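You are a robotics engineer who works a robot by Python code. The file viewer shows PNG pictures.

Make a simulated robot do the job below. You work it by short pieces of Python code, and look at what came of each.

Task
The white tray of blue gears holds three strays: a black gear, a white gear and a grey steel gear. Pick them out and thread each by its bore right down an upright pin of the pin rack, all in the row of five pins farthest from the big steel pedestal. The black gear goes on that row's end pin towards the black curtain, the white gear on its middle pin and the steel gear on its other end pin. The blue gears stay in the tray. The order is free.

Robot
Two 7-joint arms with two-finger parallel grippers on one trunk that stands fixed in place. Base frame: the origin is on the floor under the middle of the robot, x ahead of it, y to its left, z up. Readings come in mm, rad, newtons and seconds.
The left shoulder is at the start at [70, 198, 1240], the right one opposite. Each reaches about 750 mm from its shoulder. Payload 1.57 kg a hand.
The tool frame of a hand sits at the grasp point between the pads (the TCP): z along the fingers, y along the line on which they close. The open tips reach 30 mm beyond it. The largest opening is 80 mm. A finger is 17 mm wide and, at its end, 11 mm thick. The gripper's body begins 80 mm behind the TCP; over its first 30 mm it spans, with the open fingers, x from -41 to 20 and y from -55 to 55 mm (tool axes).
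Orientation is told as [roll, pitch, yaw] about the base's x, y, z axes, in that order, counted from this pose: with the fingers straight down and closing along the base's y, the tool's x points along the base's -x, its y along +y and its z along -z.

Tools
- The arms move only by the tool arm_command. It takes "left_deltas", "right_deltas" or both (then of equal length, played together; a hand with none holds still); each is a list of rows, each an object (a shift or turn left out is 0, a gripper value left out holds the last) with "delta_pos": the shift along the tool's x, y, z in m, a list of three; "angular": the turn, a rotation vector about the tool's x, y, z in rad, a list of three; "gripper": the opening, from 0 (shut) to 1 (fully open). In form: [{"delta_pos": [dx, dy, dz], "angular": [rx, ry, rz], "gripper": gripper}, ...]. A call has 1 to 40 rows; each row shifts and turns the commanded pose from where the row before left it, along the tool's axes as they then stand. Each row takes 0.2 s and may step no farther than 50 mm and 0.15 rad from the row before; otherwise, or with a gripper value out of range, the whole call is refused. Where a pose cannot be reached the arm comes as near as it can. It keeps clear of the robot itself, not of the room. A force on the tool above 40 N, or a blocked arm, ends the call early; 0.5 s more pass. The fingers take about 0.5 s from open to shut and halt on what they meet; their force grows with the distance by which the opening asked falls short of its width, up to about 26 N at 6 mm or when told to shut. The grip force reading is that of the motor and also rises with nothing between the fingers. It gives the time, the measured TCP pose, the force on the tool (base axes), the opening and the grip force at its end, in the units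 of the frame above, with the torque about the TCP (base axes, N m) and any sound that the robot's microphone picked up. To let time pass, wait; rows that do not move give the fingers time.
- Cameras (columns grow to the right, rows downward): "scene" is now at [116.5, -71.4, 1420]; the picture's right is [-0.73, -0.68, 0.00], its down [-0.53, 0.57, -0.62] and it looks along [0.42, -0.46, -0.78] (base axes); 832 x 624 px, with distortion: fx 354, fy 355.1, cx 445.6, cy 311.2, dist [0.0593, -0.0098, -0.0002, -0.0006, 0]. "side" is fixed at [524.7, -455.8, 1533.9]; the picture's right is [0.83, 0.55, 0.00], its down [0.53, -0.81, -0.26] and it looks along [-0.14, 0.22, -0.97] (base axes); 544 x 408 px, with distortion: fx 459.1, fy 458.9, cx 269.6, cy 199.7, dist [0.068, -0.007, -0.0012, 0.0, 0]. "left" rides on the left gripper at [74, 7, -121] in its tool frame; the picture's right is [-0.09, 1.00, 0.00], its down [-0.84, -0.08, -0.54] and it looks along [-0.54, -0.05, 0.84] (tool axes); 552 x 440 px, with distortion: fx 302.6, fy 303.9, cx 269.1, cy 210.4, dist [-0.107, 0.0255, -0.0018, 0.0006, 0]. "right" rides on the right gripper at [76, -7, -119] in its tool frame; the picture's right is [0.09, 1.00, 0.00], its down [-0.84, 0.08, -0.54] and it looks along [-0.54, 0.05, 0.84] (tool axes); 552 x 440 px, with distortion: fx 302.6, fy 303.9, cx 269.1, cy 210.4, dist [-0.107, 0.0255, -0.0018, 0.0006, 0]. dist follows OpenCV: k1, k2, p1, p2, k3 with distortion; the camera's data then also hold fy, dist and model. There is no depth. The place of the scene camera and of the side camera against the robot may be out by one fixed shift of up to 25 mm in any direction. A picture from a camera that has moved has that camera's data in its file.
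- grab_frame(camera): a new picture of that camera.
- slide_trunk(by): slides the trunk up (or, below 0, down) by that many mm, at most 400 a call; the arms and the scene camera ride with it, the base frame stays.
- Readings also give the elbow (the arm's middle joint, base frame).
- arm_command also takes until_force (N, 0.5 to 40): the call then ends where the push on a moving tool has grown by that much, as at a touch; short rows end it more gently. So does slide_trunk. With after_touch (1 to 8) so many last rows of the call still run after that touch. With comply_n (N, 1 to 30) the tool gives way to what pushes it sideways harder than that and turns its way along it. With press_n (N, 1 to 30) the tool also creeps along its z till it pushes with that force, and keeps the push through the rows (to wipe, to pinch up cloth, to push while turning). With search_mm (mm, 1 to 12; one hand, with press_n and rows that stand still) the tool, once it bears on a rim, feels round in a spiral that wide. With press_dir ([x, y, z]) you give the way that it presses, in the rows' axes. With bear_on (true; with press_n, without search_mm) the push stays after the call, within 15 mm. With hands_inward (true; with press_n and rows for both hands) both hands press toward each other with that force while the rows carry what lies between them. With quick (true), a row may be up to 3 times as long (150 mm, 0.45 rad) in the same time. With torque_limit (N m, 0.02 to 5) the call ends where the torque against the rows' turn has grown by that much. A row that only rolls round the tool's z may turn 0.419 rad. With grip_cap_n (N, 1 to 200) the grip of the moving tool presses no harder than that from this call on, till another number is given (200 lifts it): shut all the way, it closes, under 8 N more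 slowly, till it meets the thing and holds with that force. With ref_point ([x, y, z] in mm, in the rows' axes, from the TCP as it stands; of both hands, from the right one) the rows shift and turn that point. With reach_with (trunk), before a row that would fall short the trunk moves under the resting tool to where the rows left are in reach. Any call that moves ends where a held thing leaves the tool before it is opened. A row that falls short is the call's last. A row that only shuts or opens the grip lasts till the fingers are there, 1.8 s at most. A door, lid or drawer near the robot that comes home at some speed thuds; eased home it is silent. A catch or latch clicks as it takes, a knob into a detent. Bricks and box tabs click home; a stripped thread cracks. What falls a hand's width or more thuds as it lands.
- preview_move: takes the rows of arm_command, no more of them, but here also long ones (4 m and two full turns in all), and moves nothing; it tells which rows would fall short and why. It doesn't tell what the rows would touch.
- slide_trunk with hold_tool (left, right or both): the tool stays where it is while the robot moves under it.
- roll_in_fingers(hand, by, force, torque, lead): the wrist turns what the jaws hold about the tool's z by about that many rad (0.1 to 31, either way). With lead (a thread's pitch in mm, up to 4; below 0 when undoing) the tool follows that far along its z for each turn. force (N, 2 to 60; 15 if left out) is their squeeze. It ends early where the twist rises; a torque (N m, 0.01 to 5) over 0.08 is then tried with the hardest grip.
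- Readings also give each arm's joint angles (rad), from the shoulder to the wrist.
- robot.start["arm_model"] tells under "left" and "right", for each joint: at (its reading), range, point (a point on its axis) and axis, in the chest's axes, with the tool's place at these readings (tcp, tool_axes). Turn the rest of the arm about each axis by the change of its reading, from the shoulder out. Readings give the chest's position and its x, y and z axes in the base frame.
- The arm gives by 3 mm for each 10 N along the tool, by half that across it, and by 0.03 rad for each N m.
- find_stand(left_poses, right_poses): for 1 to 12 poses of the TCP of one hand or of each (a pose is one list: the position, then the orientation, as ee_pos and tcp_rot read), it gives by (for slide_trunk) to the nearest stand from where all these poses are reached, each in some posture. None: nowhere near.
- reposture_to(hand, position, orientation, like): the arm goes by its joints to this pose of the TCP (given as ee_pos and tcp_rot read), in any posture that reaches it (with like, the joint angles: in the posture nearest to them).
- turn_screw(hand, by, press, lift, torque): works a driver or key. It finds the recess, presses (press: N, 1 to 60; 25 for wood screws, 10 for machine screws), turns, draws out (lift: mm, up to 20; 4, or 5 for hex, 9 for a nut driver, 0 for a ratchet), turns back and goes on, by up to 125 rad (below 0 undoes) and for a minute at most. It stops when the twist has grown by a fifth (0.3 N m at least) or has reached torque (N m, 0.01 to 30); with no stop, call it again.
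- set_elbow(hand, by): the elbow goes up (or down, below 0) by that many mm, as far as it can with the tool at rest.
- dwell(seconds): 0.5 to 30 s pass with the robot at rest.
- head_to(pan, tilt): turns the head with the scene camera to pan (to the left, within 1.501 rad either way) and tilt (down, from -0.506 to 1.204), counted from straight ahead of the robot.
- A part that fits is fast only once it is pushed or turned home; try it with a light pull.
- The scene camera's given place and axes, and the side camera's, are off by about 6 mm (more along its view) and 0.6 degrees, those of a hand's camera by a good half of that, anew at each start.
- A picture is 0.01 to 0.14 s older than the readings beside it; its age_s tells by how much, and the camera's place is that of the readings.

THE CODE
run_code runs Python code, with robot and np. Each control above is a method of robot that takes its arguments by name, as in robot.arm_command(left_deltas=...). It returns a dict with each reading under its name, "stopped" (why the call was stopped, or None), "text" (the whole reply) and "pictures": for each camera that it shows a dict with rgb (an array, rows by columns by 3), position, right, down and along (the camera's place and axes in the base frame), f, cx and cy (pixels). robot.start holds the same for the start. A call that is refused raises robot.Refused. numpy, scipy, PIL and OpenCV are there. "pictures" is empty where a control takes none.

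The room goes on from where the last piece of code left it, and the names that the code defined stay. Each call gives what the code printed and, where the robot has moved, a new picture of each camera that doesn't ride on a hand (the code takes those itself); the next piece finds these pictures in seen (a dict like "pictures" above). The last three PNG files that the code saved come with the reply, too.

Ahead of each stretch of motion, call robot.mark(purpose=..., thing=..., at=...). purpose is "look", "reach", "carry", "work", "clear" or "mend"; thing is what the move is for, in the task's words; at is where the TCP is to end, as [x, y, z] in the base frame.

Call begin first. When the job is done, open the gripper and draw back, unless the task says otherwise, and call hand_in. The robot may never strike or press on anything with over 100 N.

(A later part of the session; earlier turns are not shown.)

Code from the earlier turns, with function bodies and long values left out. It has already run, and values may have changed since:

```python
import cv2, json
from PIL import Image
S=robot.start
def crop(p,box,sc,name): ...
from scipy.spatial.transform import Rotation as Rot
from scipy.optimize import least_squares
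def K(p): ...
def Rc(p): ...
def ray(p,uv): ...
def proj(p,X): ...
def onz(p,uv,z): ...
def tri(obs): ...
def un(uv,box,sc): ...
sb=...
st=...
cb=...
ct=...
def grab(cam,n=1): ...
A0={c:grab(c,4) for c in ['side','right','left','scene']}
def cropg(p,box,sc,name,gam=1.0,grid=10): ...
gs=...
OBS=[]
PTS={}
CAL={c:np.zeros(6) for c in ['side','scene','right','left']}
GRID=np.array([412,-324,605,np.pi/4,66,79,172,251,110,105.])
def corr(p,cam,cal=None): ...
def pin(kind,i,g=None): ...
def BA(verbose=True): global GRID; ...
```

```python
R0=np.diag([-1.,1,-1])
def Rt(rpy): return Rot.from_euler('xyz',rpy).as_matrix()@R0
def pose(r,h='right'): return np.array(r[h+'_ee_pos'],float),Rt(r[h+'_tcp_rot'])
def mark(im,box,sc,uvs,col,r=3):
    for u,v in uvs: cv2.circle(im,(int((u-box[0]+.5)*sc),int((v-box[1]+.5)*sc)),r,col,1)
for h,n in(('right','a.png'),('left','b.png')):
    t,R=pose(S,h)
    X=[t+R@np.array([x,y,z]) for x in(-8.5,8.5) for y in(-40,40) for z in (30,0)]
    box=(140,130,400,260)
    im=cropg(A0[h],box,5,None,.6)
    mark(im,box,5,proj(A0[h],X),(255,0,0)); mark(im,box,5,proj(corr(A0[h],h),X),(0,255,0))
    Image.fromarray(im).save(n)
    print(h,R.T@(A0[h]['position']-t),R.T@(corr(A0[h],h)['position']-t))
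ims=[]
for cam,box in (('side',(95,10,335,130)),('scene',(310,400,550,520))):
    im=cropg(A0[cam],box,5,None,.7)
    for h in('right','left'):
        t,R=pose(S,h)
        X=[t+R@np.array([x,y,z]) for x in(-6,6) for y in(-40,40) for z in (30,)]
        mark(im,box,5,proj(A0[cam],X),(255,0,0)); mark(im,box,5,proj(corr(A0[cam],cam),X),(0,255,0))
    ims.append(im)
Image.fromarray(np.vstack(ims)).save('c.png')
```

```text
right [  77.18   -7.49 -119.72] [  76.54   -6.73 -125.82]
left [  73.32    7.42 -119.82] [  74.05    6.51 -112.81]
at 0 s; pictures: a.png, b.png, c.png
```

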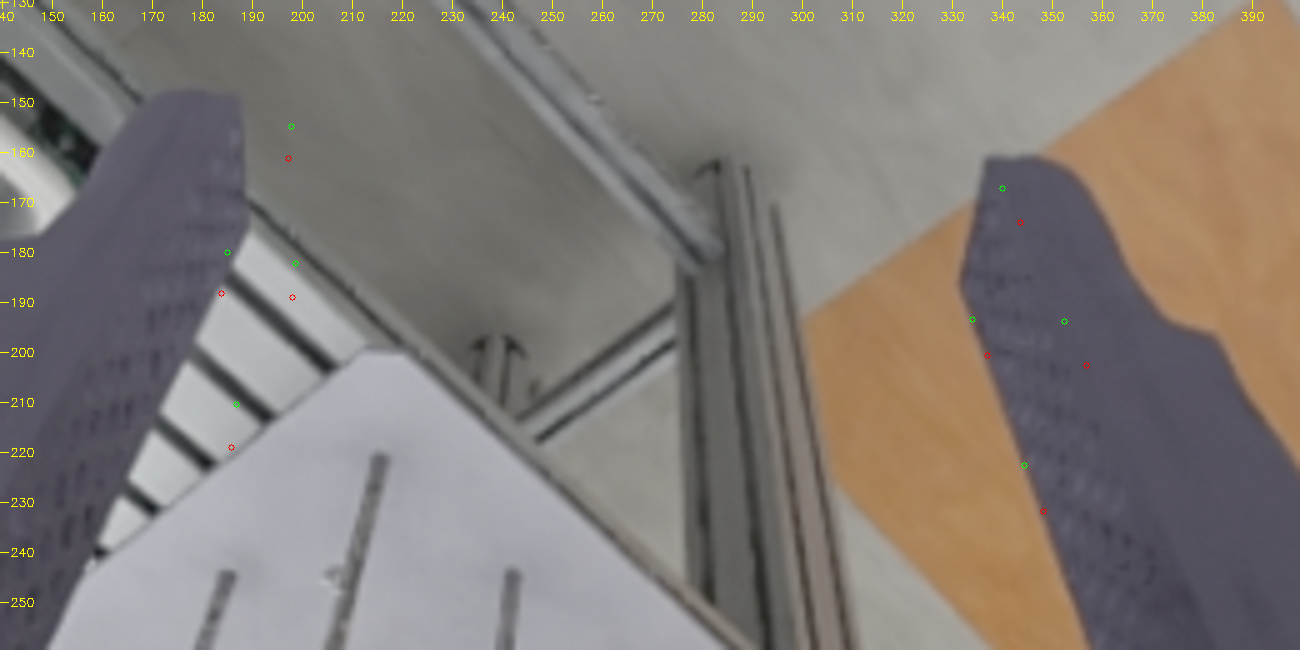

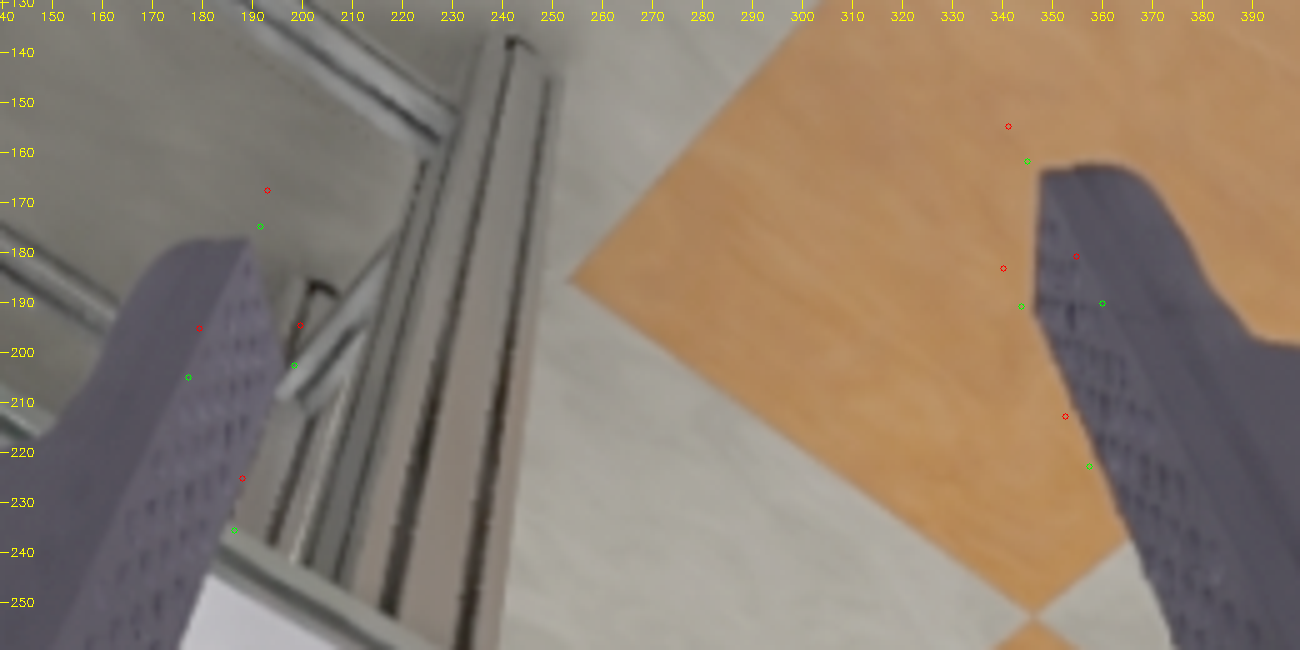

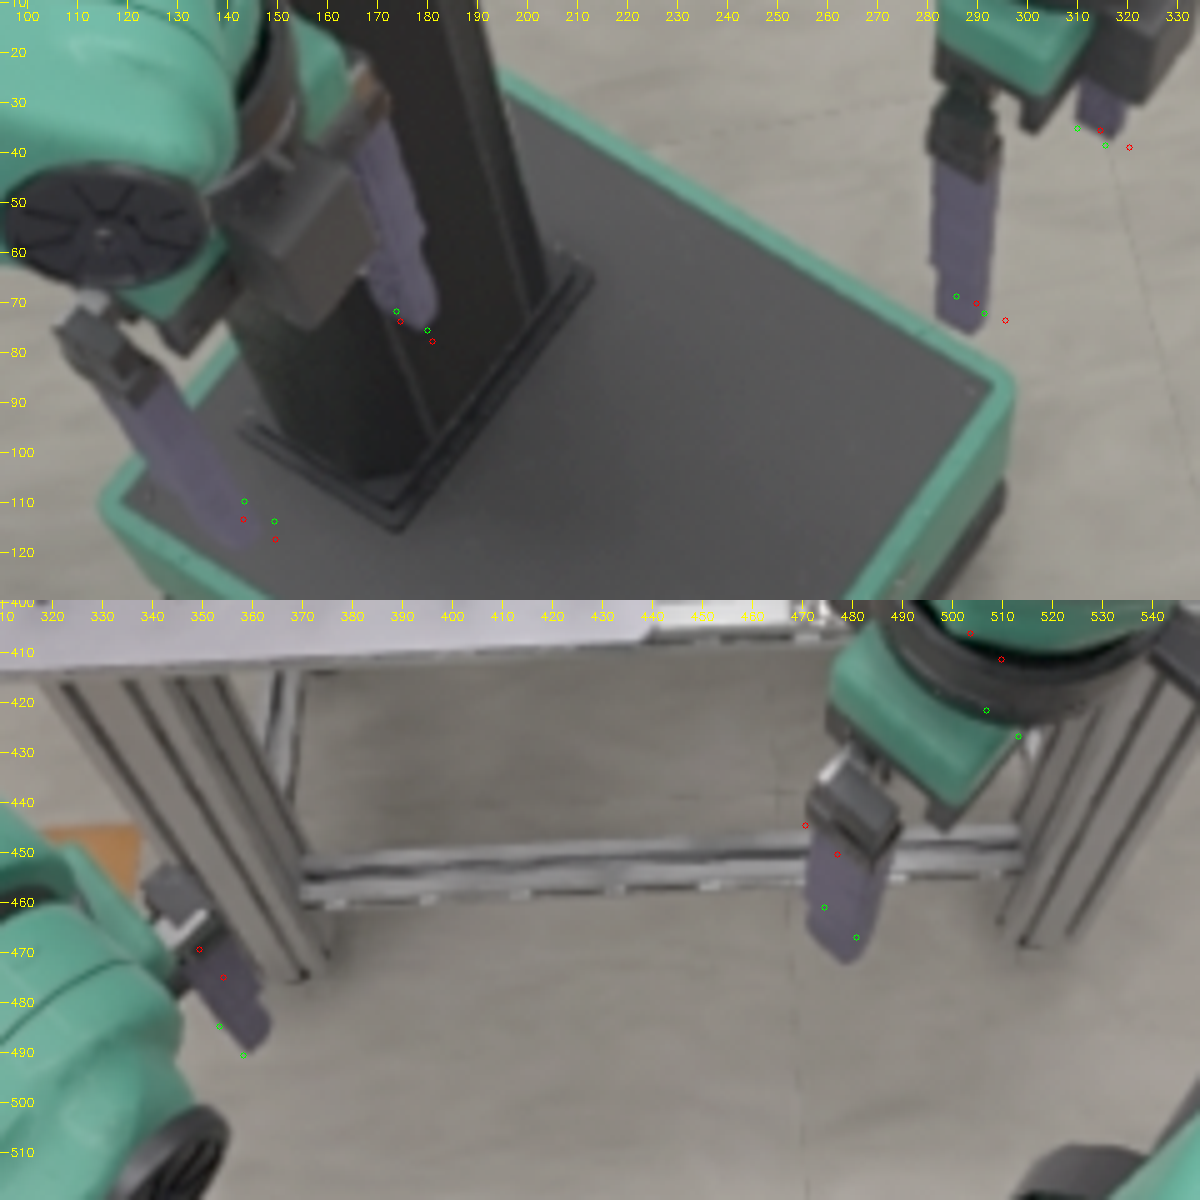

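```python
FIX=[] # (cam,pic,hand pose,(sx,sy),uv,sig)
for h,d in {'right':{(1,-1):(187.3,148.5),(-1,-1):(189.7,174.5),(1,1):(336.7,161),(-1,1):(331.5,186.5)},
            'left':{(1,-1):(189.3,177.3),(-1,-1):(196.5,204.5),(1,1):(347.3,163.5),(-1,1):(346.5,192)}}.items():
    for s,uv in d.items(): FIX.append((h,A0[h],pose(S,h),s,uv,1.0))
FING=np.array([8.3,40,30.])
VIEWC={}
def corr(p,cam,cal=None,vc=None):
    cal=cal or CAL; c=cal[cam]+(vc if vc is not None else VIEWC.get(id(p),0)); R=Rc(p); U,_,Vt=np.linalg.svd(R); R=U@Vt
    q=dict(p); q['position']=p['position']+R@c[:3]+(cal['shift'] if cam in('side','scene') else 0)
    R=R@Rot.from_rotvec(c[3:]*np.pi/180).as_matrix(); q['right'],q['down'],q['along']=R.T; return q
EXTRA=[]
def BA(verbose=True):
    global GRID,FING
    names=list(PTS); cams=['side','scene','right','left']
    groups={}
    for o in OBS: groups.setdefault(id(o[1]),[]).append(o)
    vk=[k for k,os in groups.items() if os[0][0] in('right','left')]
    x0=np.concatenate([np.concatenate([CAL[c] for c in cams]),CAL['shift'],GRID,FING]+[PTS[n] for n in names]+[np.zeros(6*len(vk))])
    n0=40+3*len(names)
    def unpack(x):
        cal={c:x[6*i:6*i+6] for i,c in enumerate(cams)};cal['shift']=x[24:27]
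        return cal,x[27:37],x[37:40],{n:x[40+3*i:43+3*i] for i,n in enumerate(names)},{k:x[n0+6*i:n0+6*i+6] for i,k in enumerate(vk)}
    def f(x):
        cal,g,fg,pts,vc=unpack(x);r=[]
        for k,os in groups.items():
            q=corr(os[0][1],os[0][0],cal,vc.get(k,np.zeros(6)))
            X=[pts[o[2]] if isinstance(o[2],str) else pin(*o[2],g) for o in os]
            r.append(((proj(q,X)-np.array([o[3] for o in os]))/np.array([o[4] for o in os])[:,None]).ravel())
        for cam,p,(t,R),s,uv,sg in FIX:
            r.append((proj(corr(p,cam,cal,np.zeros(6)),t+R@(fg*[s[0],s[1],1]))[0]-uv)/sg)
        r.append((fg-[8.3,40,30])/[.5,.7,.7])
        for c in cams: r.append(cal[c]/(np.array([5,5,8,.5,.5,.5])*(1 if c in('side','scene') else .7)))
        for k in vk: r.append(vc[k]/[.4,.4,.4,.1,.1,.1])
        r.append(cal['shift']/12)
        for e in EXTRA: r.append(e(cal,g,pts))
        return np.concatenate(r)
    s=least_squares(f,x0,x_scale='jac'); cal,g,fg,pts,vc=unpack(s.x)
    CAL.update(cal);GRID=g;PTS.update(pts);FING=fg;VIEWC.update(vc)
    sd=np.sqrt(np.diag(np.linalg.inv(s.jac.T@s.jac))); sc,sg,_,sp,_=unpack(sd)
    if verbose:
        print('rms',np.sqrt(np.mean(s.fun**2)),'max',np.abs(s.fun).max())
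        for c in cal: print(c,cal[c],'sd',sc[c])
        print('grid',g,sg,'fing',fg)
        for n in pts: print(n,pts[n],sp[n])
        for k in vk: print('view',vc[k])
BA()
print([pin('t',i) for i in (0,2,4)])
```

```text
rms 0.39118945799495863 max 2.1849557000923947
side [-2.19 -1.87  0.76  0.04 -0.01 -0.22] sd [3.85 4.11 5.11 0.15 0.16 0.17]
scene [-3.34 -4.01  4.32  0.15  0.24 -0.1 ] sd [3.87 4.19 4.89 0.22 0.2  0.18]
right [3.9  7.65 0.65 0.06 0.09 0.18] sd [0.62 0.78 2.36 0.18 0.17 0.18]
left [-1.19 -5.63  8.54  0.03  0.18 -0.04] sd [0.53 0.64 2.28 0.16 0.16 0.16]
shift [14.02 -2.54  7.94] sd [4.22 4.09 5.65]
grid [ 424.32 -327.28  630.5     0.79   64.59   77.58  168.94  247.33  102.31  101.79] [1.73 1.32 3.07 0.   0.35 0.51 0.96 1.36 0.82 1.1 ] fing [ 8.08 40.52 29.95]
steel [ 270.73 -548.9   719.36] [1.6  2.38 2.83]
white [ 319.57 -513.64  719.67] [1.64 2.16 2.79]
black [ 430.34 -568.02  689.41] [2.02 2.53 2.91]
b1 [ 321.81 -469.79  659.48] [1.62 1.96 3.08]
b2 [ 448.01 -612.94  689.18] [2.13 2.78 2.93]
b3 [ 383.86 -506.37  689.45] [1.81 2.16 2.9 ]
b4 [ 392.32 -613.34  689.24] [1.97 2.76 2.92]
view [ 0.03 -0.05 -0.06  0.04  0.01  0.01]
view [-0.02  0.03  0.07 -0.02  0.02 -0.02]
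[array([ 424.32, -327.28,  732.81]), array([ 515.4 , -235.67,  732.81]), array([ 606.48, -144.07,  732.81])]
at 0 s; pictures: none, as the robot has not moved
```

```python
C={c:corr(A0[c],c) for c in A0}
U=np.array([np.cos(GRID[3]),np.sin(GRID[3]),0]);V=np.array([U[1],-U[0],0])
# rim centre line of the wall on the rack side
for z in (690,700,710,720,730,740):
    a=[onz(C['side'],un(p,(65,225),6),z) for p in [(803,200),(855,600),(888,880)]]
    b=[onz(C['scene'],un(p,(290,270),4),z) for p in [(733,180),(745,340),(756,440)]]
    c=[onz(C['right'],un(p,(0,110),8),z) for p in [(560,1170),(700,1040)]]
    a2=[onz(C['side'],un(p,(65,225),6),z) for p in [(200,180),(650,98)]]
    c2=[onz(C['right'],un(p,(0,110),8),z) for p in [(720,30),(1020,300)]]
    print(z,[np.round((np.array(q)-PTS['black'])@U,1) for q in (a,b,c)],[np.round((np.array(q)-PTS['black'])@V,1) for q in (a2,c2)])
def circ(c,r,n=60,ax=None):
    t=np.linspace(0,2*np.pi,n,endpoint=False)
    P=np.c_[np.cos(t),np.sin(t),0*t]*r
    if ax is not None: P=Rot.align_vectors([ax],[[0,0,1]])[0].apply(P)
    return np.array(c)+P
GE={'steel':(12.5,17),'white':(15,20.3),'black':(15.5,24)}
for cam,box,sc,n in(('right',(0,110,130,260),8,'a.png'),('side',(95,255,215,385),9,'b.png')):
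    im=cropg(A0[cam],box,sc,None,.7)
    for k,(rh,rg) in GE.items():
        for dz,r in((0,rh),(-15,rh),(-15,rg),(-30,rg),(0,3.5)):
            mark(im,box,sc,proj(C[cam],circ(PTS[k]+[0,0,dz],r,36)),(255,0,0),1)
    Image.fromarray(im).save(n)
AM=S['arm_model']['right']
def fk(q,chest=None,h='right',full=False):
    m=S['arm_model'][h]; R=np.eye(3);t=np.zeros(3);pts=[]
    for i in range(7):
        a=np.array(m['axis'][i]);a=a/np.linalg.norm(a);p=np.array(m['point'][i])
        pts.append(R@p+t)
        Ri=Rot.from_rotvec(a*(q[i]-m['at'][i])).as_matrix()
        t=t+R@(p-Ri@p);R=R@Ri
    c=np.array(S['chest position']) if chest is None else np.array(chest)
    if full: return R@np.array(m['tcp'])+t+c,R@np.array(m['tool_axes']).T,np.array(pts)+c
    return R@np.array(m['tcp'])+t+c,R@np.array(m['tool_axes']).T
for q4 in (0.035,.2,.3,.4,.5,.6,.8,1.0,1.2):
    q=np.array(AM['at']);q[3]=q4;_,_,p=fk(q,full=True);print(q4,np.linalg.norm(p[5]-p[1]))
```

```text
690 [array([47.7, 44.1, 41.1]), array([41.3, 45.3, 45.6]), array([35.8, 37.2])] [array([-189. , -186.4]), array([-204.2, -204.5])]
700 [array([49. , 45.4, 42.4]), array([42.6, 46.7, 46.9]), array([34.9, 36.3])] [array([-186.8, -184.3]), array([-210.5, -210.7])]
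710 [array([50.2, 46.7, 43.7]), array([44. , 48. , 48.2]), array([33.9, 35.3])] [array([-184.6, -182.1]), array([-216.7, -217. ])]
720 [array([51.4, 48. , 45. ]), array([45.4, 49.3, 49.5]), array([33. , 34.3])] [array([-182.5, -179.9]), array([-223. , -223.2])]
730 [array([52.6, 49.2, 46.3]), array([46.7, 50.6, 50.8]), array([32. , 33.3])] [array([-180.3, -177.8]), array([-229.2, -229.4])]
740 [array([53.9, 50.5, 47.6]), array([48.1, 51.9, 52.1]), array([31.1, 32.3])] [array([-178.1, -175.6]), array([-235.5, -235.7])]
0.035 537.99070206332
0.2 535.7235030152041
0.3 532.5830264743018
0.4 528.1184375234319
0.5 522.3410763898329
0.6 515.2656270960875
0.8 497.29573691777574
1.0 474.39185947112355
1.2 446.78818102600763
at 0 s; pictures: a.png, b.png
```

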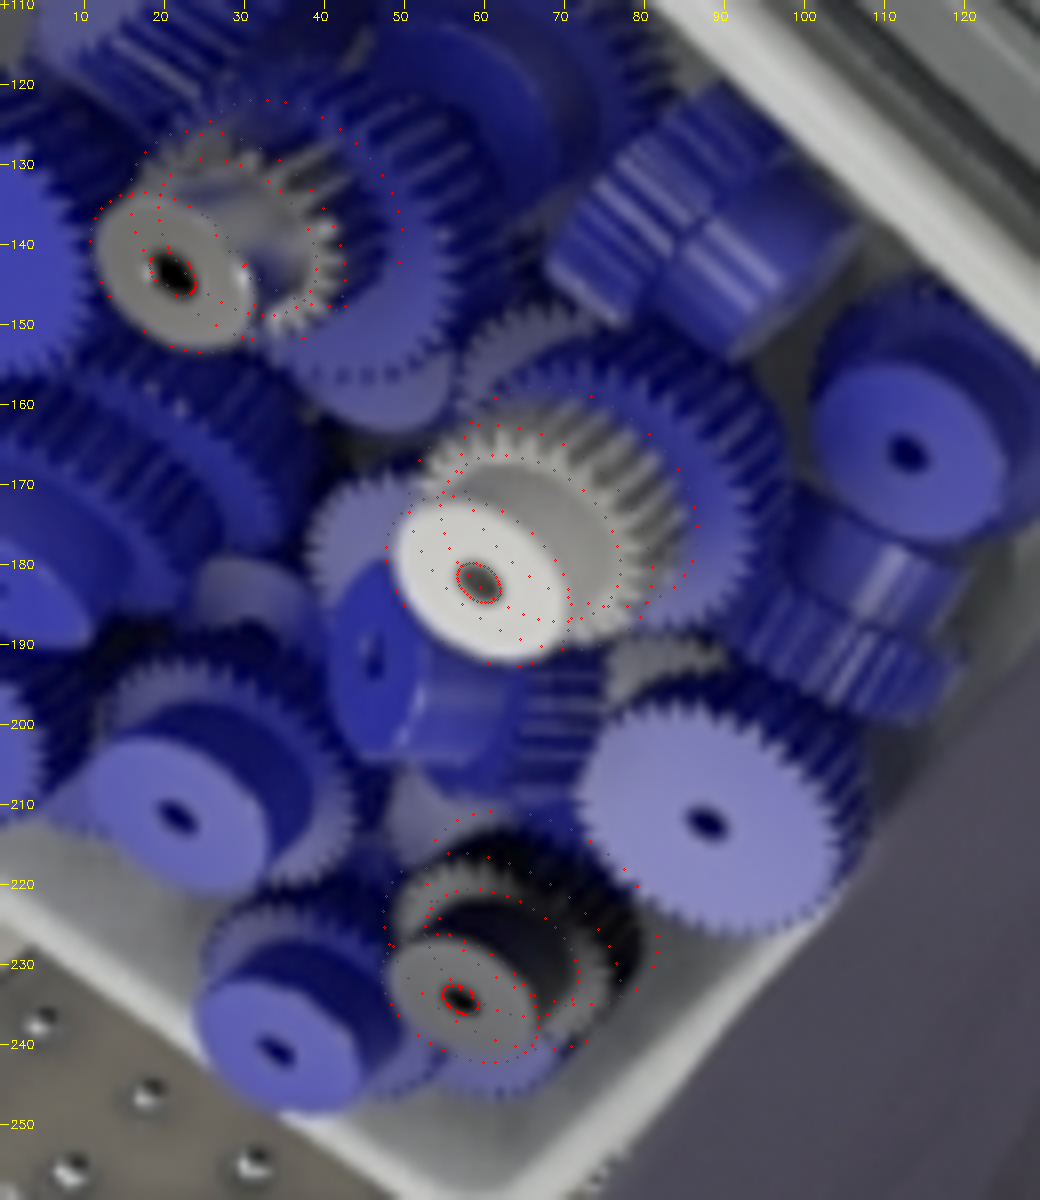

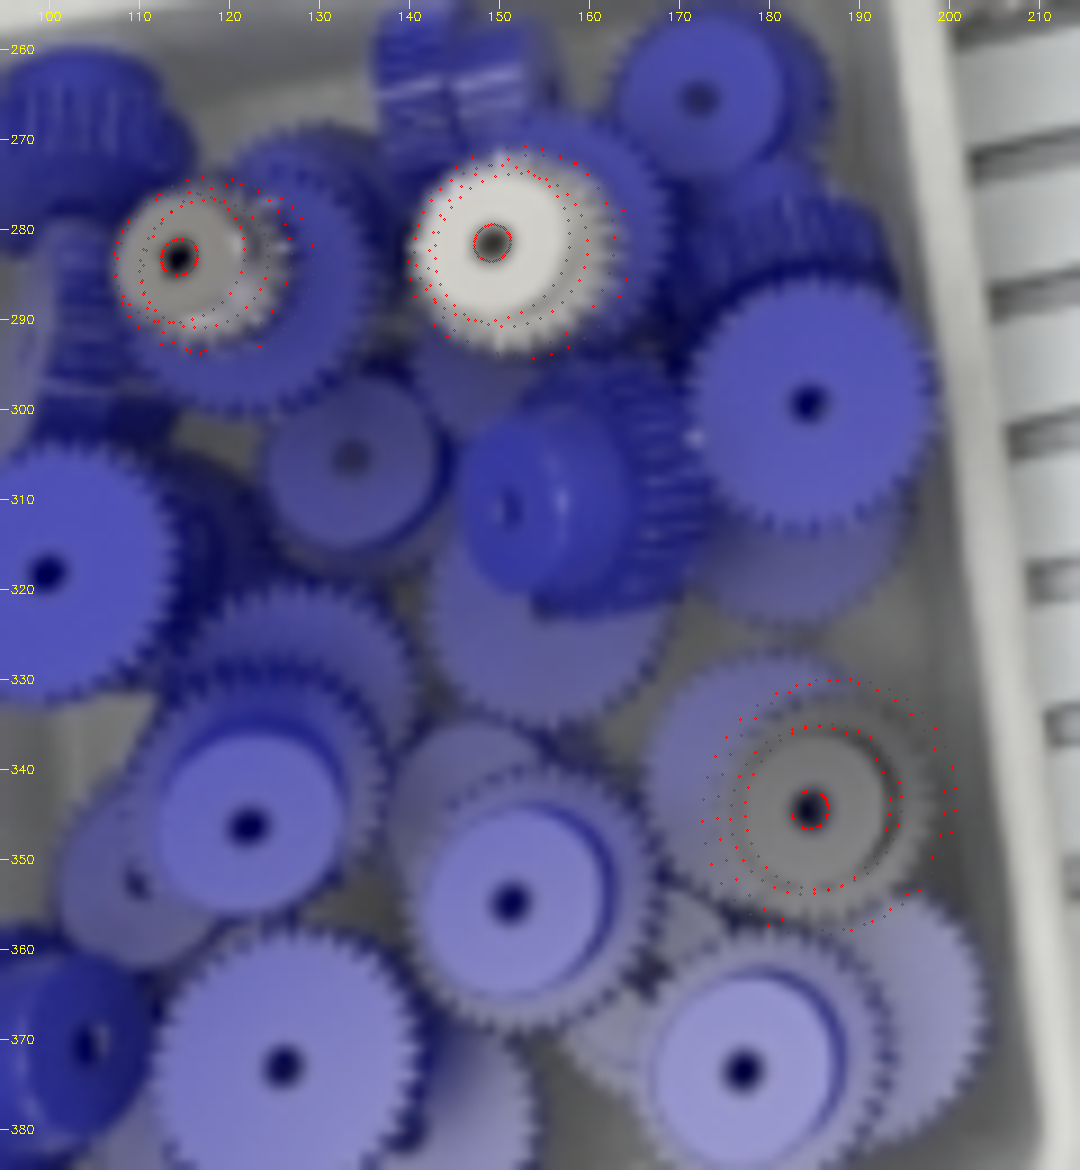

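```python
from scipy.spatial.transform import Slerp
TH=np.radians(20)
def RR(yaw,th=TH): return Rt([0,-th,np.radians(yaw)])
def rpy(R): return Rot.from_matrix(R@R0.T).as_euler('xyz')
def tcp_for(top,R,depth=10.5):
    z=R[:,2]; c=-z[2]
    return np.array(top)-[0,0,depth/2]-z*(30-depth/2/c)
def rows_from(t0,Ra,poses,grips=None):
    rows=[];t,R=t0,Ra
    for i,(t1,R1) in enumerate(poses):
        d={'delta_pos':(R.T@(t1-t)/1000).tolist(),'angular':Rot.from_matrix(R.T@R1).as_rotvec().tolist()}
        if grips is not None and grips[i] is not None: d['gripper']=float(np.clip(grips[i],0,1))
        rows.append(d);t,R=t1,R1
    return rows
def path(t0,Ra,pts,Rb=None,step=35,astep=.11,n=None,rad=30):
    P=[np.array(t0,float)]+[np.array(p,float) for p in pts]; Q=[P[0]]
    for a,b,c in zip(P,P[1:],P[2:]):
        r=min(rad,np.linalg.norm(b-a)/2,np.linalg.norm(c-b)/2)
        a1=b+(a-b)/np.linalg.norm(a-b)*r;c1=b+(c-b)/np.linalg.norm(c-b)*r
        Q+=[(1-s)**2*a1+2*s*(1-s)*b+s*s*c1 for s in np.linspace(0,1,12)]
    Q=np.array(Q+[P[-1]]);L=np.r_[0,np.cumsum(np.linalg.norm(np.diff(Q,axis=0),axis=1))]
    Rb=Ra if Rb is None else Rb; rv=Rot.from_matrix(Ra.T@Rb).as_rotvec()
    if n is None: n=int(max(2,np.ceil(1.57*max(L[-1]/step,np.linalg.norm(rv)/astep))))
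    ss=(1-np.cos(np.pi*np.arange(1,n+1)/n))/2
    return [(np.array([np.interp(s*L[-1],L,Q[:,k]) for k in range(3)]),Ra@Rot.from_rotvec(rv*s).as_matrix()) for s in ss]
YAW={'white':-30,'black':-38,'steel':-20}; PIN={'black':0,'white':2,'steel':4}
ps=[]
for k in YAW:
    R=RR(YAW[k])
    for top in (PTS[k],pin('b',PIN[k])+[0,0,30],pin('t',PIN[k])+[0,0,60]):
        ps.append([float(x) for x in np.r_[tcp_for(top,R),rpy(R)]])
print(np.array(ps))
print(robot.find_stand(right_poses=ps)['text'])
t,R=pose(S); Rw=RR(YAW['white']); g=tcp_for(PTS['white'],Rw)
pp=path(t,R,[g+[-8,5,215]],Rw); rows=rows_from(t,R,pp)
print(len(rows),robot.preview_move(right_deltas=rows)['text'])
```

```text
[[ 312.34 -509.46  737.37    0.     -0.35   -0.52]
 [ 508.17 -231.5   678.19    0.     -0.35   -0.52]
 [ 508.17 -231.5   810.5     0.     -0.35   -0.52]
 [ 423.76 -562.88  707.1     0.     -0.35   -0.66]
 [ 417.74 -322.14  678.19    0.     -0.35   -0.66]
 [ 417.74 -322.14  810.5     0.     -0.35   -0.66]
 [ 262.88 -546.05  737.05   -0.     -0.35   -0.35]
 [ 598.64 -141.21  678.19   -0.     -0.35   -0.35]
 [ 598.64 -141.21  810.5    -0.     -0.35   -0.35]]
by: -300.0
12 every row is in reach
at 0 s; pictures: scene, side
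```

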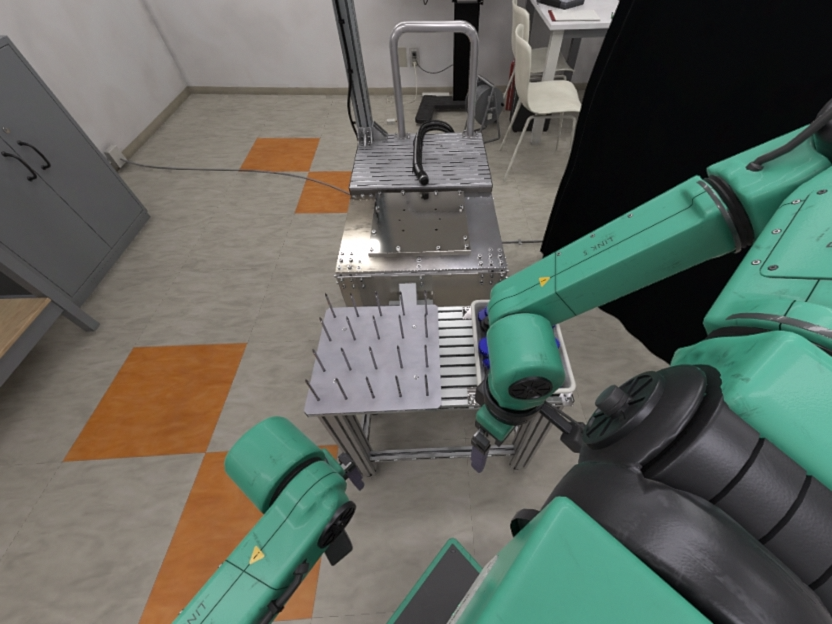

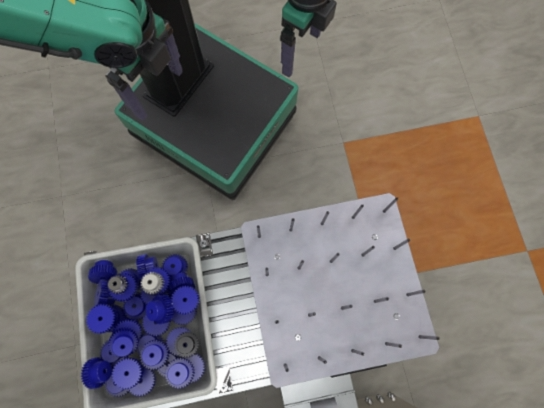

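```python
for p in ps: print(np.array(p),robot.find_stand(right_poses=[p])['text'])
for yaw,th in((-10,20),(0,20),(-20,25),(-10,25)):
    R=RR(yaw,np.radians(th));p=[float(x) for x in np.r_[tcp_for(pin('b',4)+[0,0,30],R),rpy(R)]]
    print(yaw,th,robot.find_stand(right_poses=[p])['text'])
lo,hi=np.array(AM['range']).T
def ik(t,R,q0,chest,w=3):
    def f(q):
        a,b=fk(q,chest);return np.r_[a-t,300*Rot.from_matrix(b@R.T).as_rotvec(),w*(q-q0)]
    s=least_squares(f,np.clip(q0,lo+1e-4,hi-1e-4),bounds=(lo,hi));return s.x,np.linalg.norm(s.fun[:6])
q=np.array(S['right_joint angles']);ch=np.array(S['chest position'])
for t,R in pp: q,e=ik(t,R,q,ch)
print(q,e,fk(q,ch,full=True)[2][3])
ch2=ch-[0,0,190];t=t-[0,0,190]
for i in (0,2,1,2,3,5,4,5,6,8,7):
    p=np.array(ps[i])
    for t,R in path(t,R,[p[:3]],Rt(p[3:]),n=5): q,e=ik(t,R,q,ch2)
    print(i,q,round(e,2),fk(q,ch2,full=True)[2][3])
```

```text
[ 312.34 -509.46  737.37    0.     -0.35   -0.52] by: -100.0
[ 508.17 -231.5   678.19    0.     -0.35   -0.52] by: -200.0
[ 508.17 -231.5   810.5     0.     -0.35   -0.52] by: 0.0
[ 423.76 -562.88  707.1     0.     -0.35   -0.66] by: -300.0
[ 417.74 -322.14  678.19    0.     -0.35   -0.66] by: -100.0
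[ 417.74 -322.14  810.5     0.     -0.35   -0.66] by: 0.0
[ 262.88 -546.05  737.05   -0.     -0.35   -0.35] by: -100.0
[ 598.64 -141.21  678.19   -0.     -0.35   -0.35] by: -300.0
[ 598.64 -141.21  810.5    -0.     -0.35   -0.35] by: -200.0
-10 20 by: -300.0
0 20 by: -300.0
-20 25 by: -400.0
-10 25 by: -400.0
[ 0.5   2.11 -1.26  1.83 -1.31  0.51 -2.86] 0.0016359899484351484 [  27.69 -426.08 1335.5 ]
0 [ 0.47  2.01 -1.25  1.75 -1.35  0.48 -2.83] 0.0 [  41.14 -434.96 1127.34]
2 [ 1.01  0.89 -0.9   1.64 -2.22  1.63 -2.07] 0.01 [ 226.89 -378.76  971.48]
1 [ 0.81  0.81 -1.01  1.47 -2.37  1.32 -2.04] 0.0 [ 217.9  -363.33  930.52]
2 [ 1.01  0.89 -0.9   1.64 -2.22  1.63 -2.07] 0.0 [ 226.91 -378.76  971.5 ]
3 [ 0.58  1.45 -0.96  1.1  -1.61  0.86 -2.82] 0.02 [ 113.33 -443.03 1014.3 ]
5 [ 0.79  1.42 -0.82  1.98 -2.    1.46 -1.95] 0.01 [ 125.57 -441.63 1022.34]
4 [ 0.6   1.26 -0.97  1.8  -2.25  1.18 -1.87] 0.0 [ 138.94 -429.18  978.74]
5 [ 0.79  1.42 -0.81  1.98 -2.    1.46 -1.95] 0.0 [ 125.56 -441.62 1022.24]
6 [ 1.06  2.09 -1.7   1.79 -1.57  0.61 -3.  ] 36.04 [ -18.75 -428.07 1095.72]
8 [ 1.46  0.49 -1.47  1.05 -1.96  1.36 -2.21] 0.03 [ 303.43 -290.56 1027.28]
7 [ 1.23  0.36 -1.52  0.8  -2.03  1.07 -2.23] 0.01 [ 301.29 -260.27  970.88]
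at 0 s; pictures: scene, side
```

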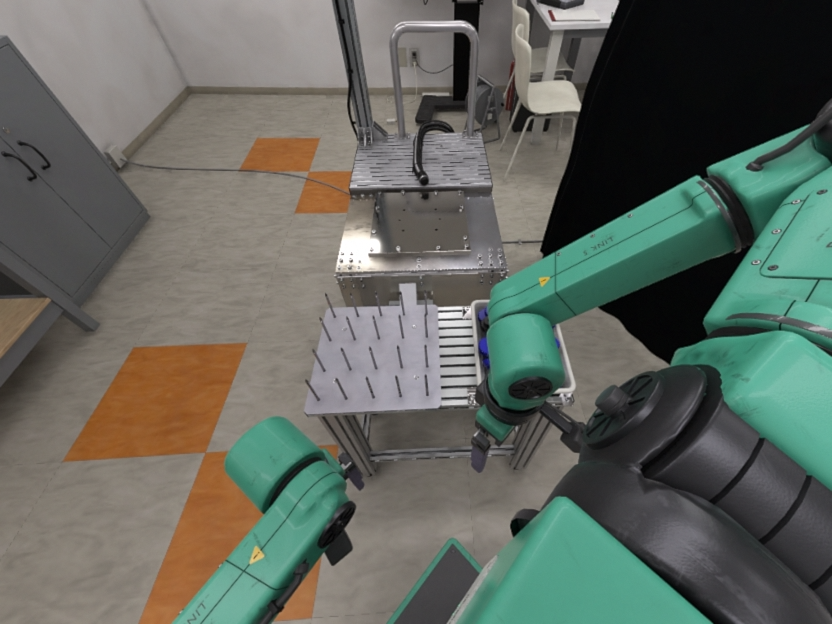

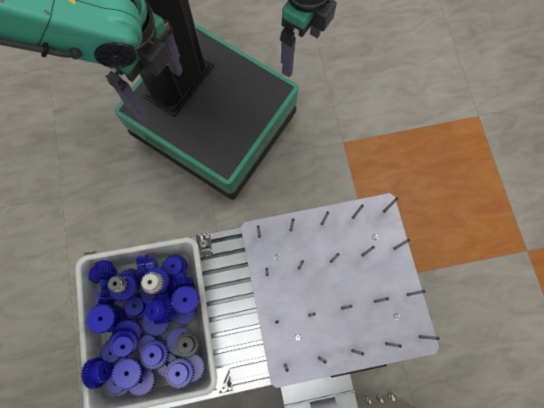

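```python
last=S
def show(r,h='right'):
    print('stop',r['stopped'],'t',r['time'],'pos',r[h+'_ee_pos'],'rot',r[h+'_tcp_rot'],'F',r[h+'_force'],'T',r[h+'_wrist_torque'],'gap',r[h+'_finger_gap'],'gf',r[h+'_grip_force'],'q',r[h+'_joint angles'],'elbow',r[h+'_elbow'],'chest',r['chest position'])
CMD=list(pose(S))
def run(poses,grips=None,preview=True,**kw):
    global last
    rows=rows_from(CMD[0],CMD[1],poses,grips)
    if preview:
        tx=robot.preview_move(right_deltas=rows)['text']
        if 'every row is in reach' not in tx: print(tx); raise RuntimeError('preview')
    last=robot.arm_command(right_deltas=rows,**kw); show(last)
    if last['stopped'] or 'comply_n' in kw or 'press_n' in kw: CMD[:]=pose(last)
    else: CMD[:]=poses[-1]
    t,R=pose(last);print('  err',t-poses[-1][0],np.degrees(Rot.from_matrix(R@poses[-1][1].T).as_rotvec()))
    return last
Rw=RR(-52); g=tcp_for(PTS['white'],Rw)
robot.mark(purpose='reach',thing='white gear',at=g.tolist())
pp=path(*CMD,[g+[0,0,240]],Rw)
run(pp,[46/80]*len(pp))
W1=grab('right',3);rW1=last
crop(W1,(0,0,552,440),2,'a.png')
```

```text
stop None t 3.9 pos [311.8, -506.1, 978.0] rot [-0.003, -0.349, -0.905] F [0.1, 0.3, -0.3] T [-0.02, 0.01, 0.0] gap 46.1 gf 0.1 q [0.38, 2.149, -1.016, 1.869, -1.466, 0.681, -2.243] elbow [38.6, -420.6, 1351.8] chest [2.7, -1.3, 1238.9]
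  err [-2.63  0.96  0.63] [-0.1   0.13  0.09]
at 4 s; pictures: scene, side, a.png
```

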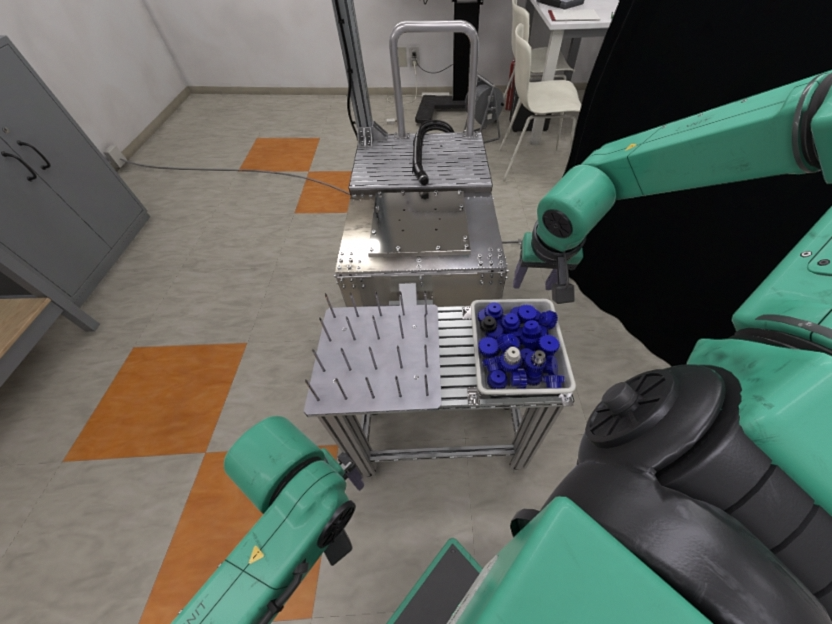

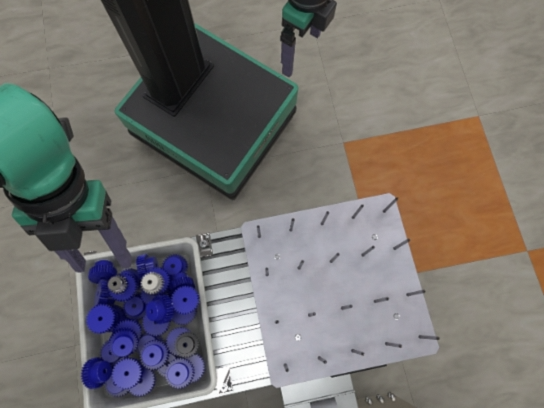

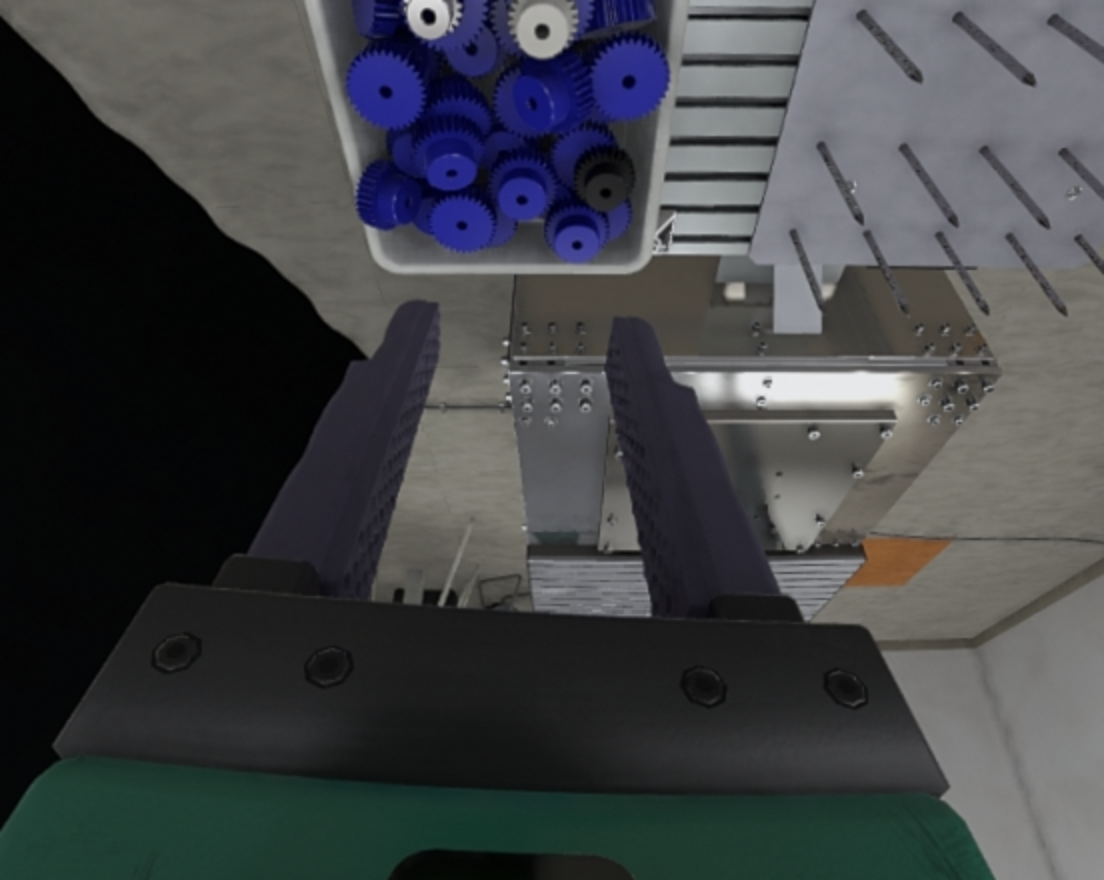

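```python
def blob(p,uv,r=4):
    g=p['rgb'].astype(float).sum(2); uv=np.array(uv,float)
    yy,xx=np.mgrid[:g.shape[0],:g.shape[1]]
    for _ in range(6):
        d=np.hypot(xx-uv[0],yy-uv[1]); bg=np.median(g[(d>r)&(d<r+1.5)]); m=d<=r
        w=np.clip((bg-g[m])/(bg-g[m].min()+1e-6)-.25,0,.5)
        uv=np.array([(w*xx[m]).sum(),(w*yy[m]).sum()])/w.sum()
    return uv
t,R=pose(last);print(R.T@(W1['position']-t),R.T@Rc(W1));t,R=pose(S);print(R.T@(A0['right']['position']-t))
np.set_printoptions(precision=4);print(R.T@Rc(A0['right']),pose(last)[1].T@Rc(W1));np.set_printoptions(precision=2)
SC1=grab('scene',4)
q=corr(W1,'right')
new=[]
for k,uv in {'steel':(427,17),'white':(542,31),'black':(606,193),'b2':(577,245),'b3':(629,81),'b4':(522,199)}.items():
    b=blob(W1,un(uv,(0,0),2),5); print(k,b,proj(q,PTS[k])[0]); new.append(('right',W1,k,b,.3))
for k in PTS:
    e=proj(corr(SC1,'scene'),PTS[k])[0];b=blob(SC1,e,2.5);print('scene',k,b,e); new.append(('scene',SC1,k,b,.4))
box=(385,0,552,170);im=cropg(W1,box,7,None,.8)
mark(im,box,7,proj(q,[pin(k,i) for k in 'bt' for i in range(20)]),(255,0,0));Image.fromarray(im).save('a.png')
cropg(W1,(180,130,350,220),7,'b.png',.6)
cropg(SC1,(465,290,585,405),9,'c.png',.7)
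```

```text
[  76.53   -8.53 -121.9 ] [[ 0.09 -0.84 -0.54]
 [ 1.    0.08  0.05]
 [-0.   -0.54  0.84]]
[  77.18   -7.49 -119.72]
[[ 0.0948 -0.8367 -0.5395]
 [ 0.9955  0.0803  0.0504]
 [ 0.0011 -0.5418  0.8404]] [[ 0.0917 -0.8363 -0.5403]
 [ 0.9957  0.0767  0.0503]
 [-0.0006 -0.5426  0.8399]]
steel [213.77   7.92] [217.77   6.03]
white [270.64  15.32] [274.4   13.77]
black [302.39  96.05] [305.03  94.98]
b2 [288.03 122.14] [290.68 121.13]
b3 [313.93  40.55] [317.08  39.39]
b4 [260.47  99.6 ] [263.26  98.61]
scene steel [539.41 354.33] [539.58 354.7 ]
scene white [512.98 351.57] [513.4  351.86]
scene black [488.91 319.92] [489.19 320.36]
scene b1 [497.94 375.54] [498.16 376.08]
scene b2 [494.18 306.51] [494.38 307.08]
scene b3 [488.12 344.69] [488.54 345.13]
scene b4 [511.1  317.67] [511.34 318.16]
at 4 s; pictures: a.png, b.png, c.png
```

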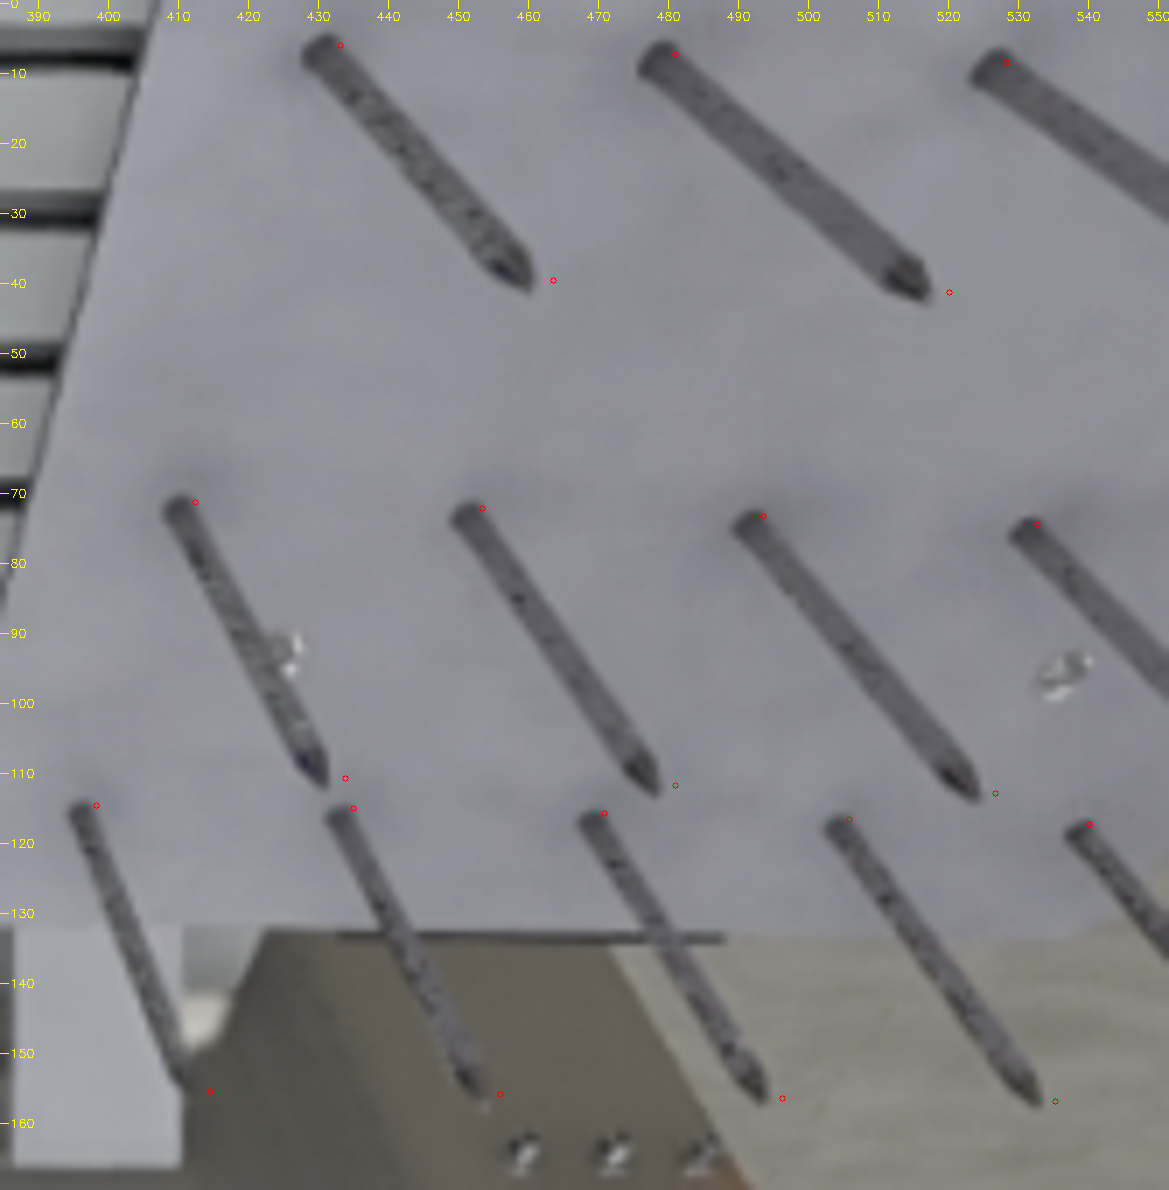

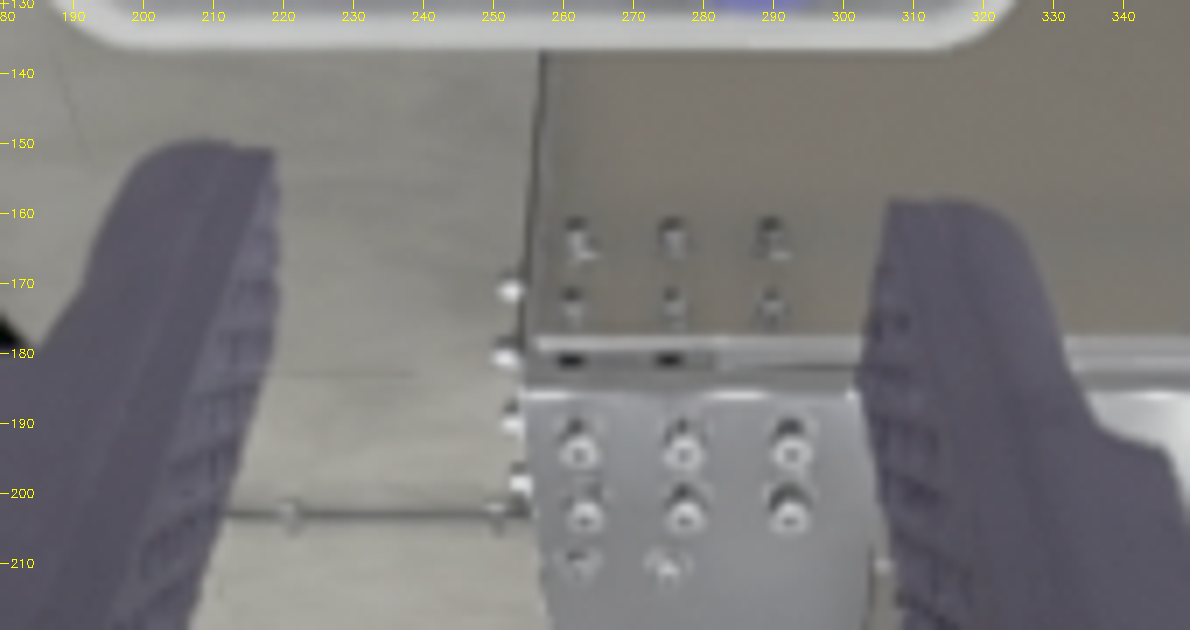

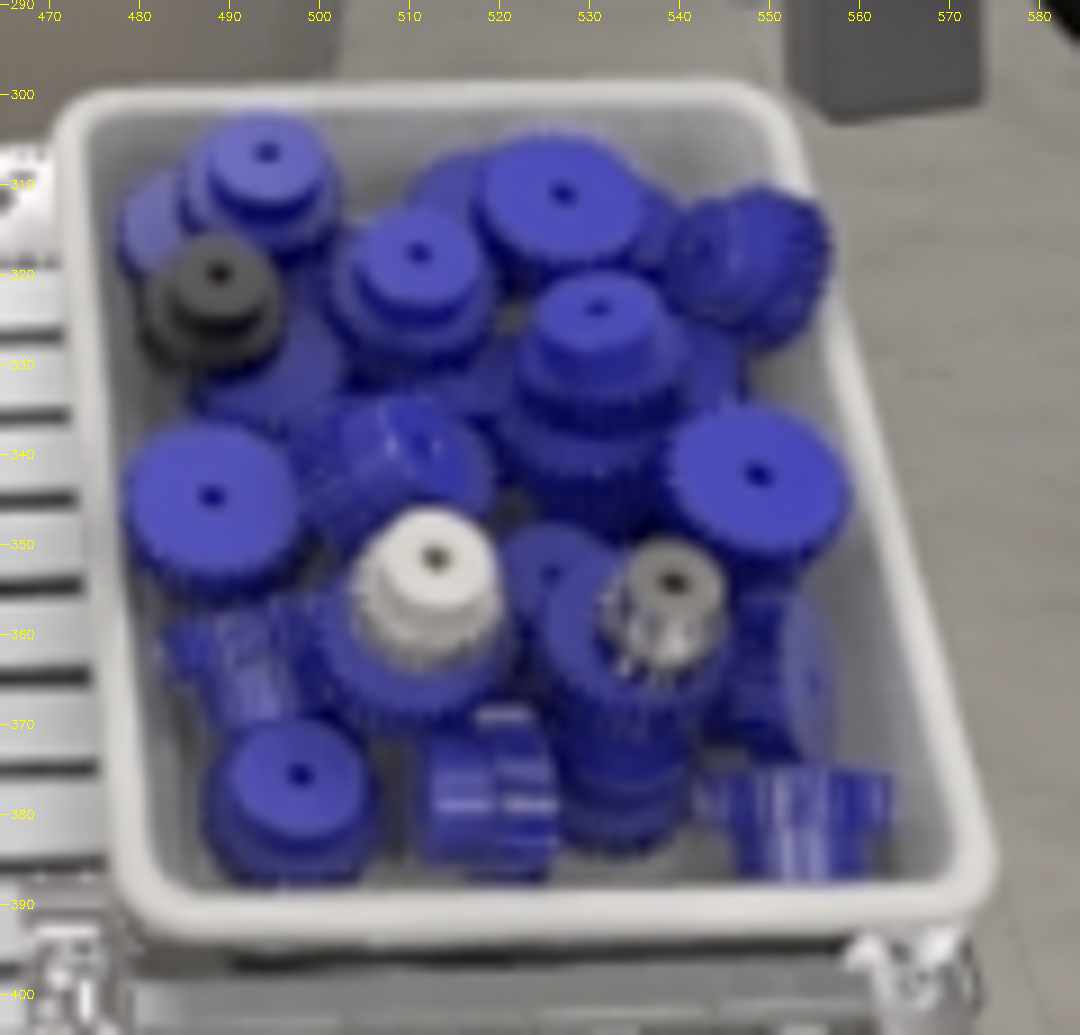

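```python
for i in range(2):
    r=robot.grab_frame(camera='right');print(r['text']);print({a:b for a,b in r['pictures']['right'].items() if a in('position','along')})
print(CMD[1].T@(W1['position']-CMD[0]))
OBS+=new
for k,uv in {('b',5):(322,52),('t',5):(533,294),('b',6):(658,60),('t',6):(933,304),('b',7):(992,68),('b',10):(178,510),('t',10):(328,790),('b',11):(467,516),('t',11):(660,798),('b',12):(749,524),('t',12):(982,803),('b',13):(1026,532),('b',15):(81,813),('b',16):(340,817),('t',16):(485,1103),('b',17):(592,821),('t',17):(768,1106),('b',18):(838,826),('t',18):(1043,1110),('b',19):(1078,831)}.items():
    OBS.append(('right',W1,k,un(uv,(385,0),7),.5))
BA()
```

```text
taken
{'position': array([ 235.2, -421.8, 1066.4]), 'along': array([ 0.53, -0.6 , -0.6 ])}
taken
{'position': array([ 235.2, -421.8, 1066.4]), 'along': array([ 0.53, -0.6 , -0.6 ])}
[  78.51   -9.94 -123.33]
rms 0.43156111167244765 max 2.1586870519389696
side [-2.49 -0.92 -1.22  0.05  0.11 -0.03] sd [3.8  4.06 4.79 0.15 0.15 0.13]
scene [-3.24 -3.21  2.09  0.18  0.25  0.23] sd [3.83 4.09 4.65 0.19 0.18 0.12]
right [ 4.83  7.56 -2.7  -0.05 -0.15  0.33] sd [0.44 0.6  1.74 0.11 0.12 0.11]
left [-0.94 -5.47  4.91 -0.01  0.07  0.07] sd [0.52 0.63 1.94 0.15 0.15 0.13]
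shift [11.16 -4.22 11.92] sd [4.06 3.99 4.93]
grid [ 422.62 -328.82  632.84    0.78   64.87   77.97  169.79  248.49  102.85  101.76] [1.48 0.9  2.77 0.   0.24 0.38 0.66 0.94 0.55 0.91] fing [ 8.24 41.36 30.12]
steel [ 267.76 -550.96  721.3 ] [1.05 1.49 2.63]
white [ 316.92 -515.53  721.76] [1.17 1.36 2.6 ]
black [ 427.89 -570.47  691.7 ] [1.51 1.64 2.64]
b1 [ 319.45 -471.45  661.58] [1.23 1.28 2.85]
b2 [ 445.39 -615.76  691.48] [1.57 1.81 2.63]
b3 [ 381.45 -508.41  691.6 ] [1.37 1.38 2.67]
b4 [ 389.47 -615.88  691.43] [1.41 1.79 2.65]
view [ 0.02 -0.24 -0.46  0.1   0.02  0.06]
view [-0.07  0.14 -0.02 -0.04 -0.   -0.01]
view [ 0.33 -0.19  0.34  0.    0.03 -0.02]
at 4 s; pictures: none, as the robot has not moved
```

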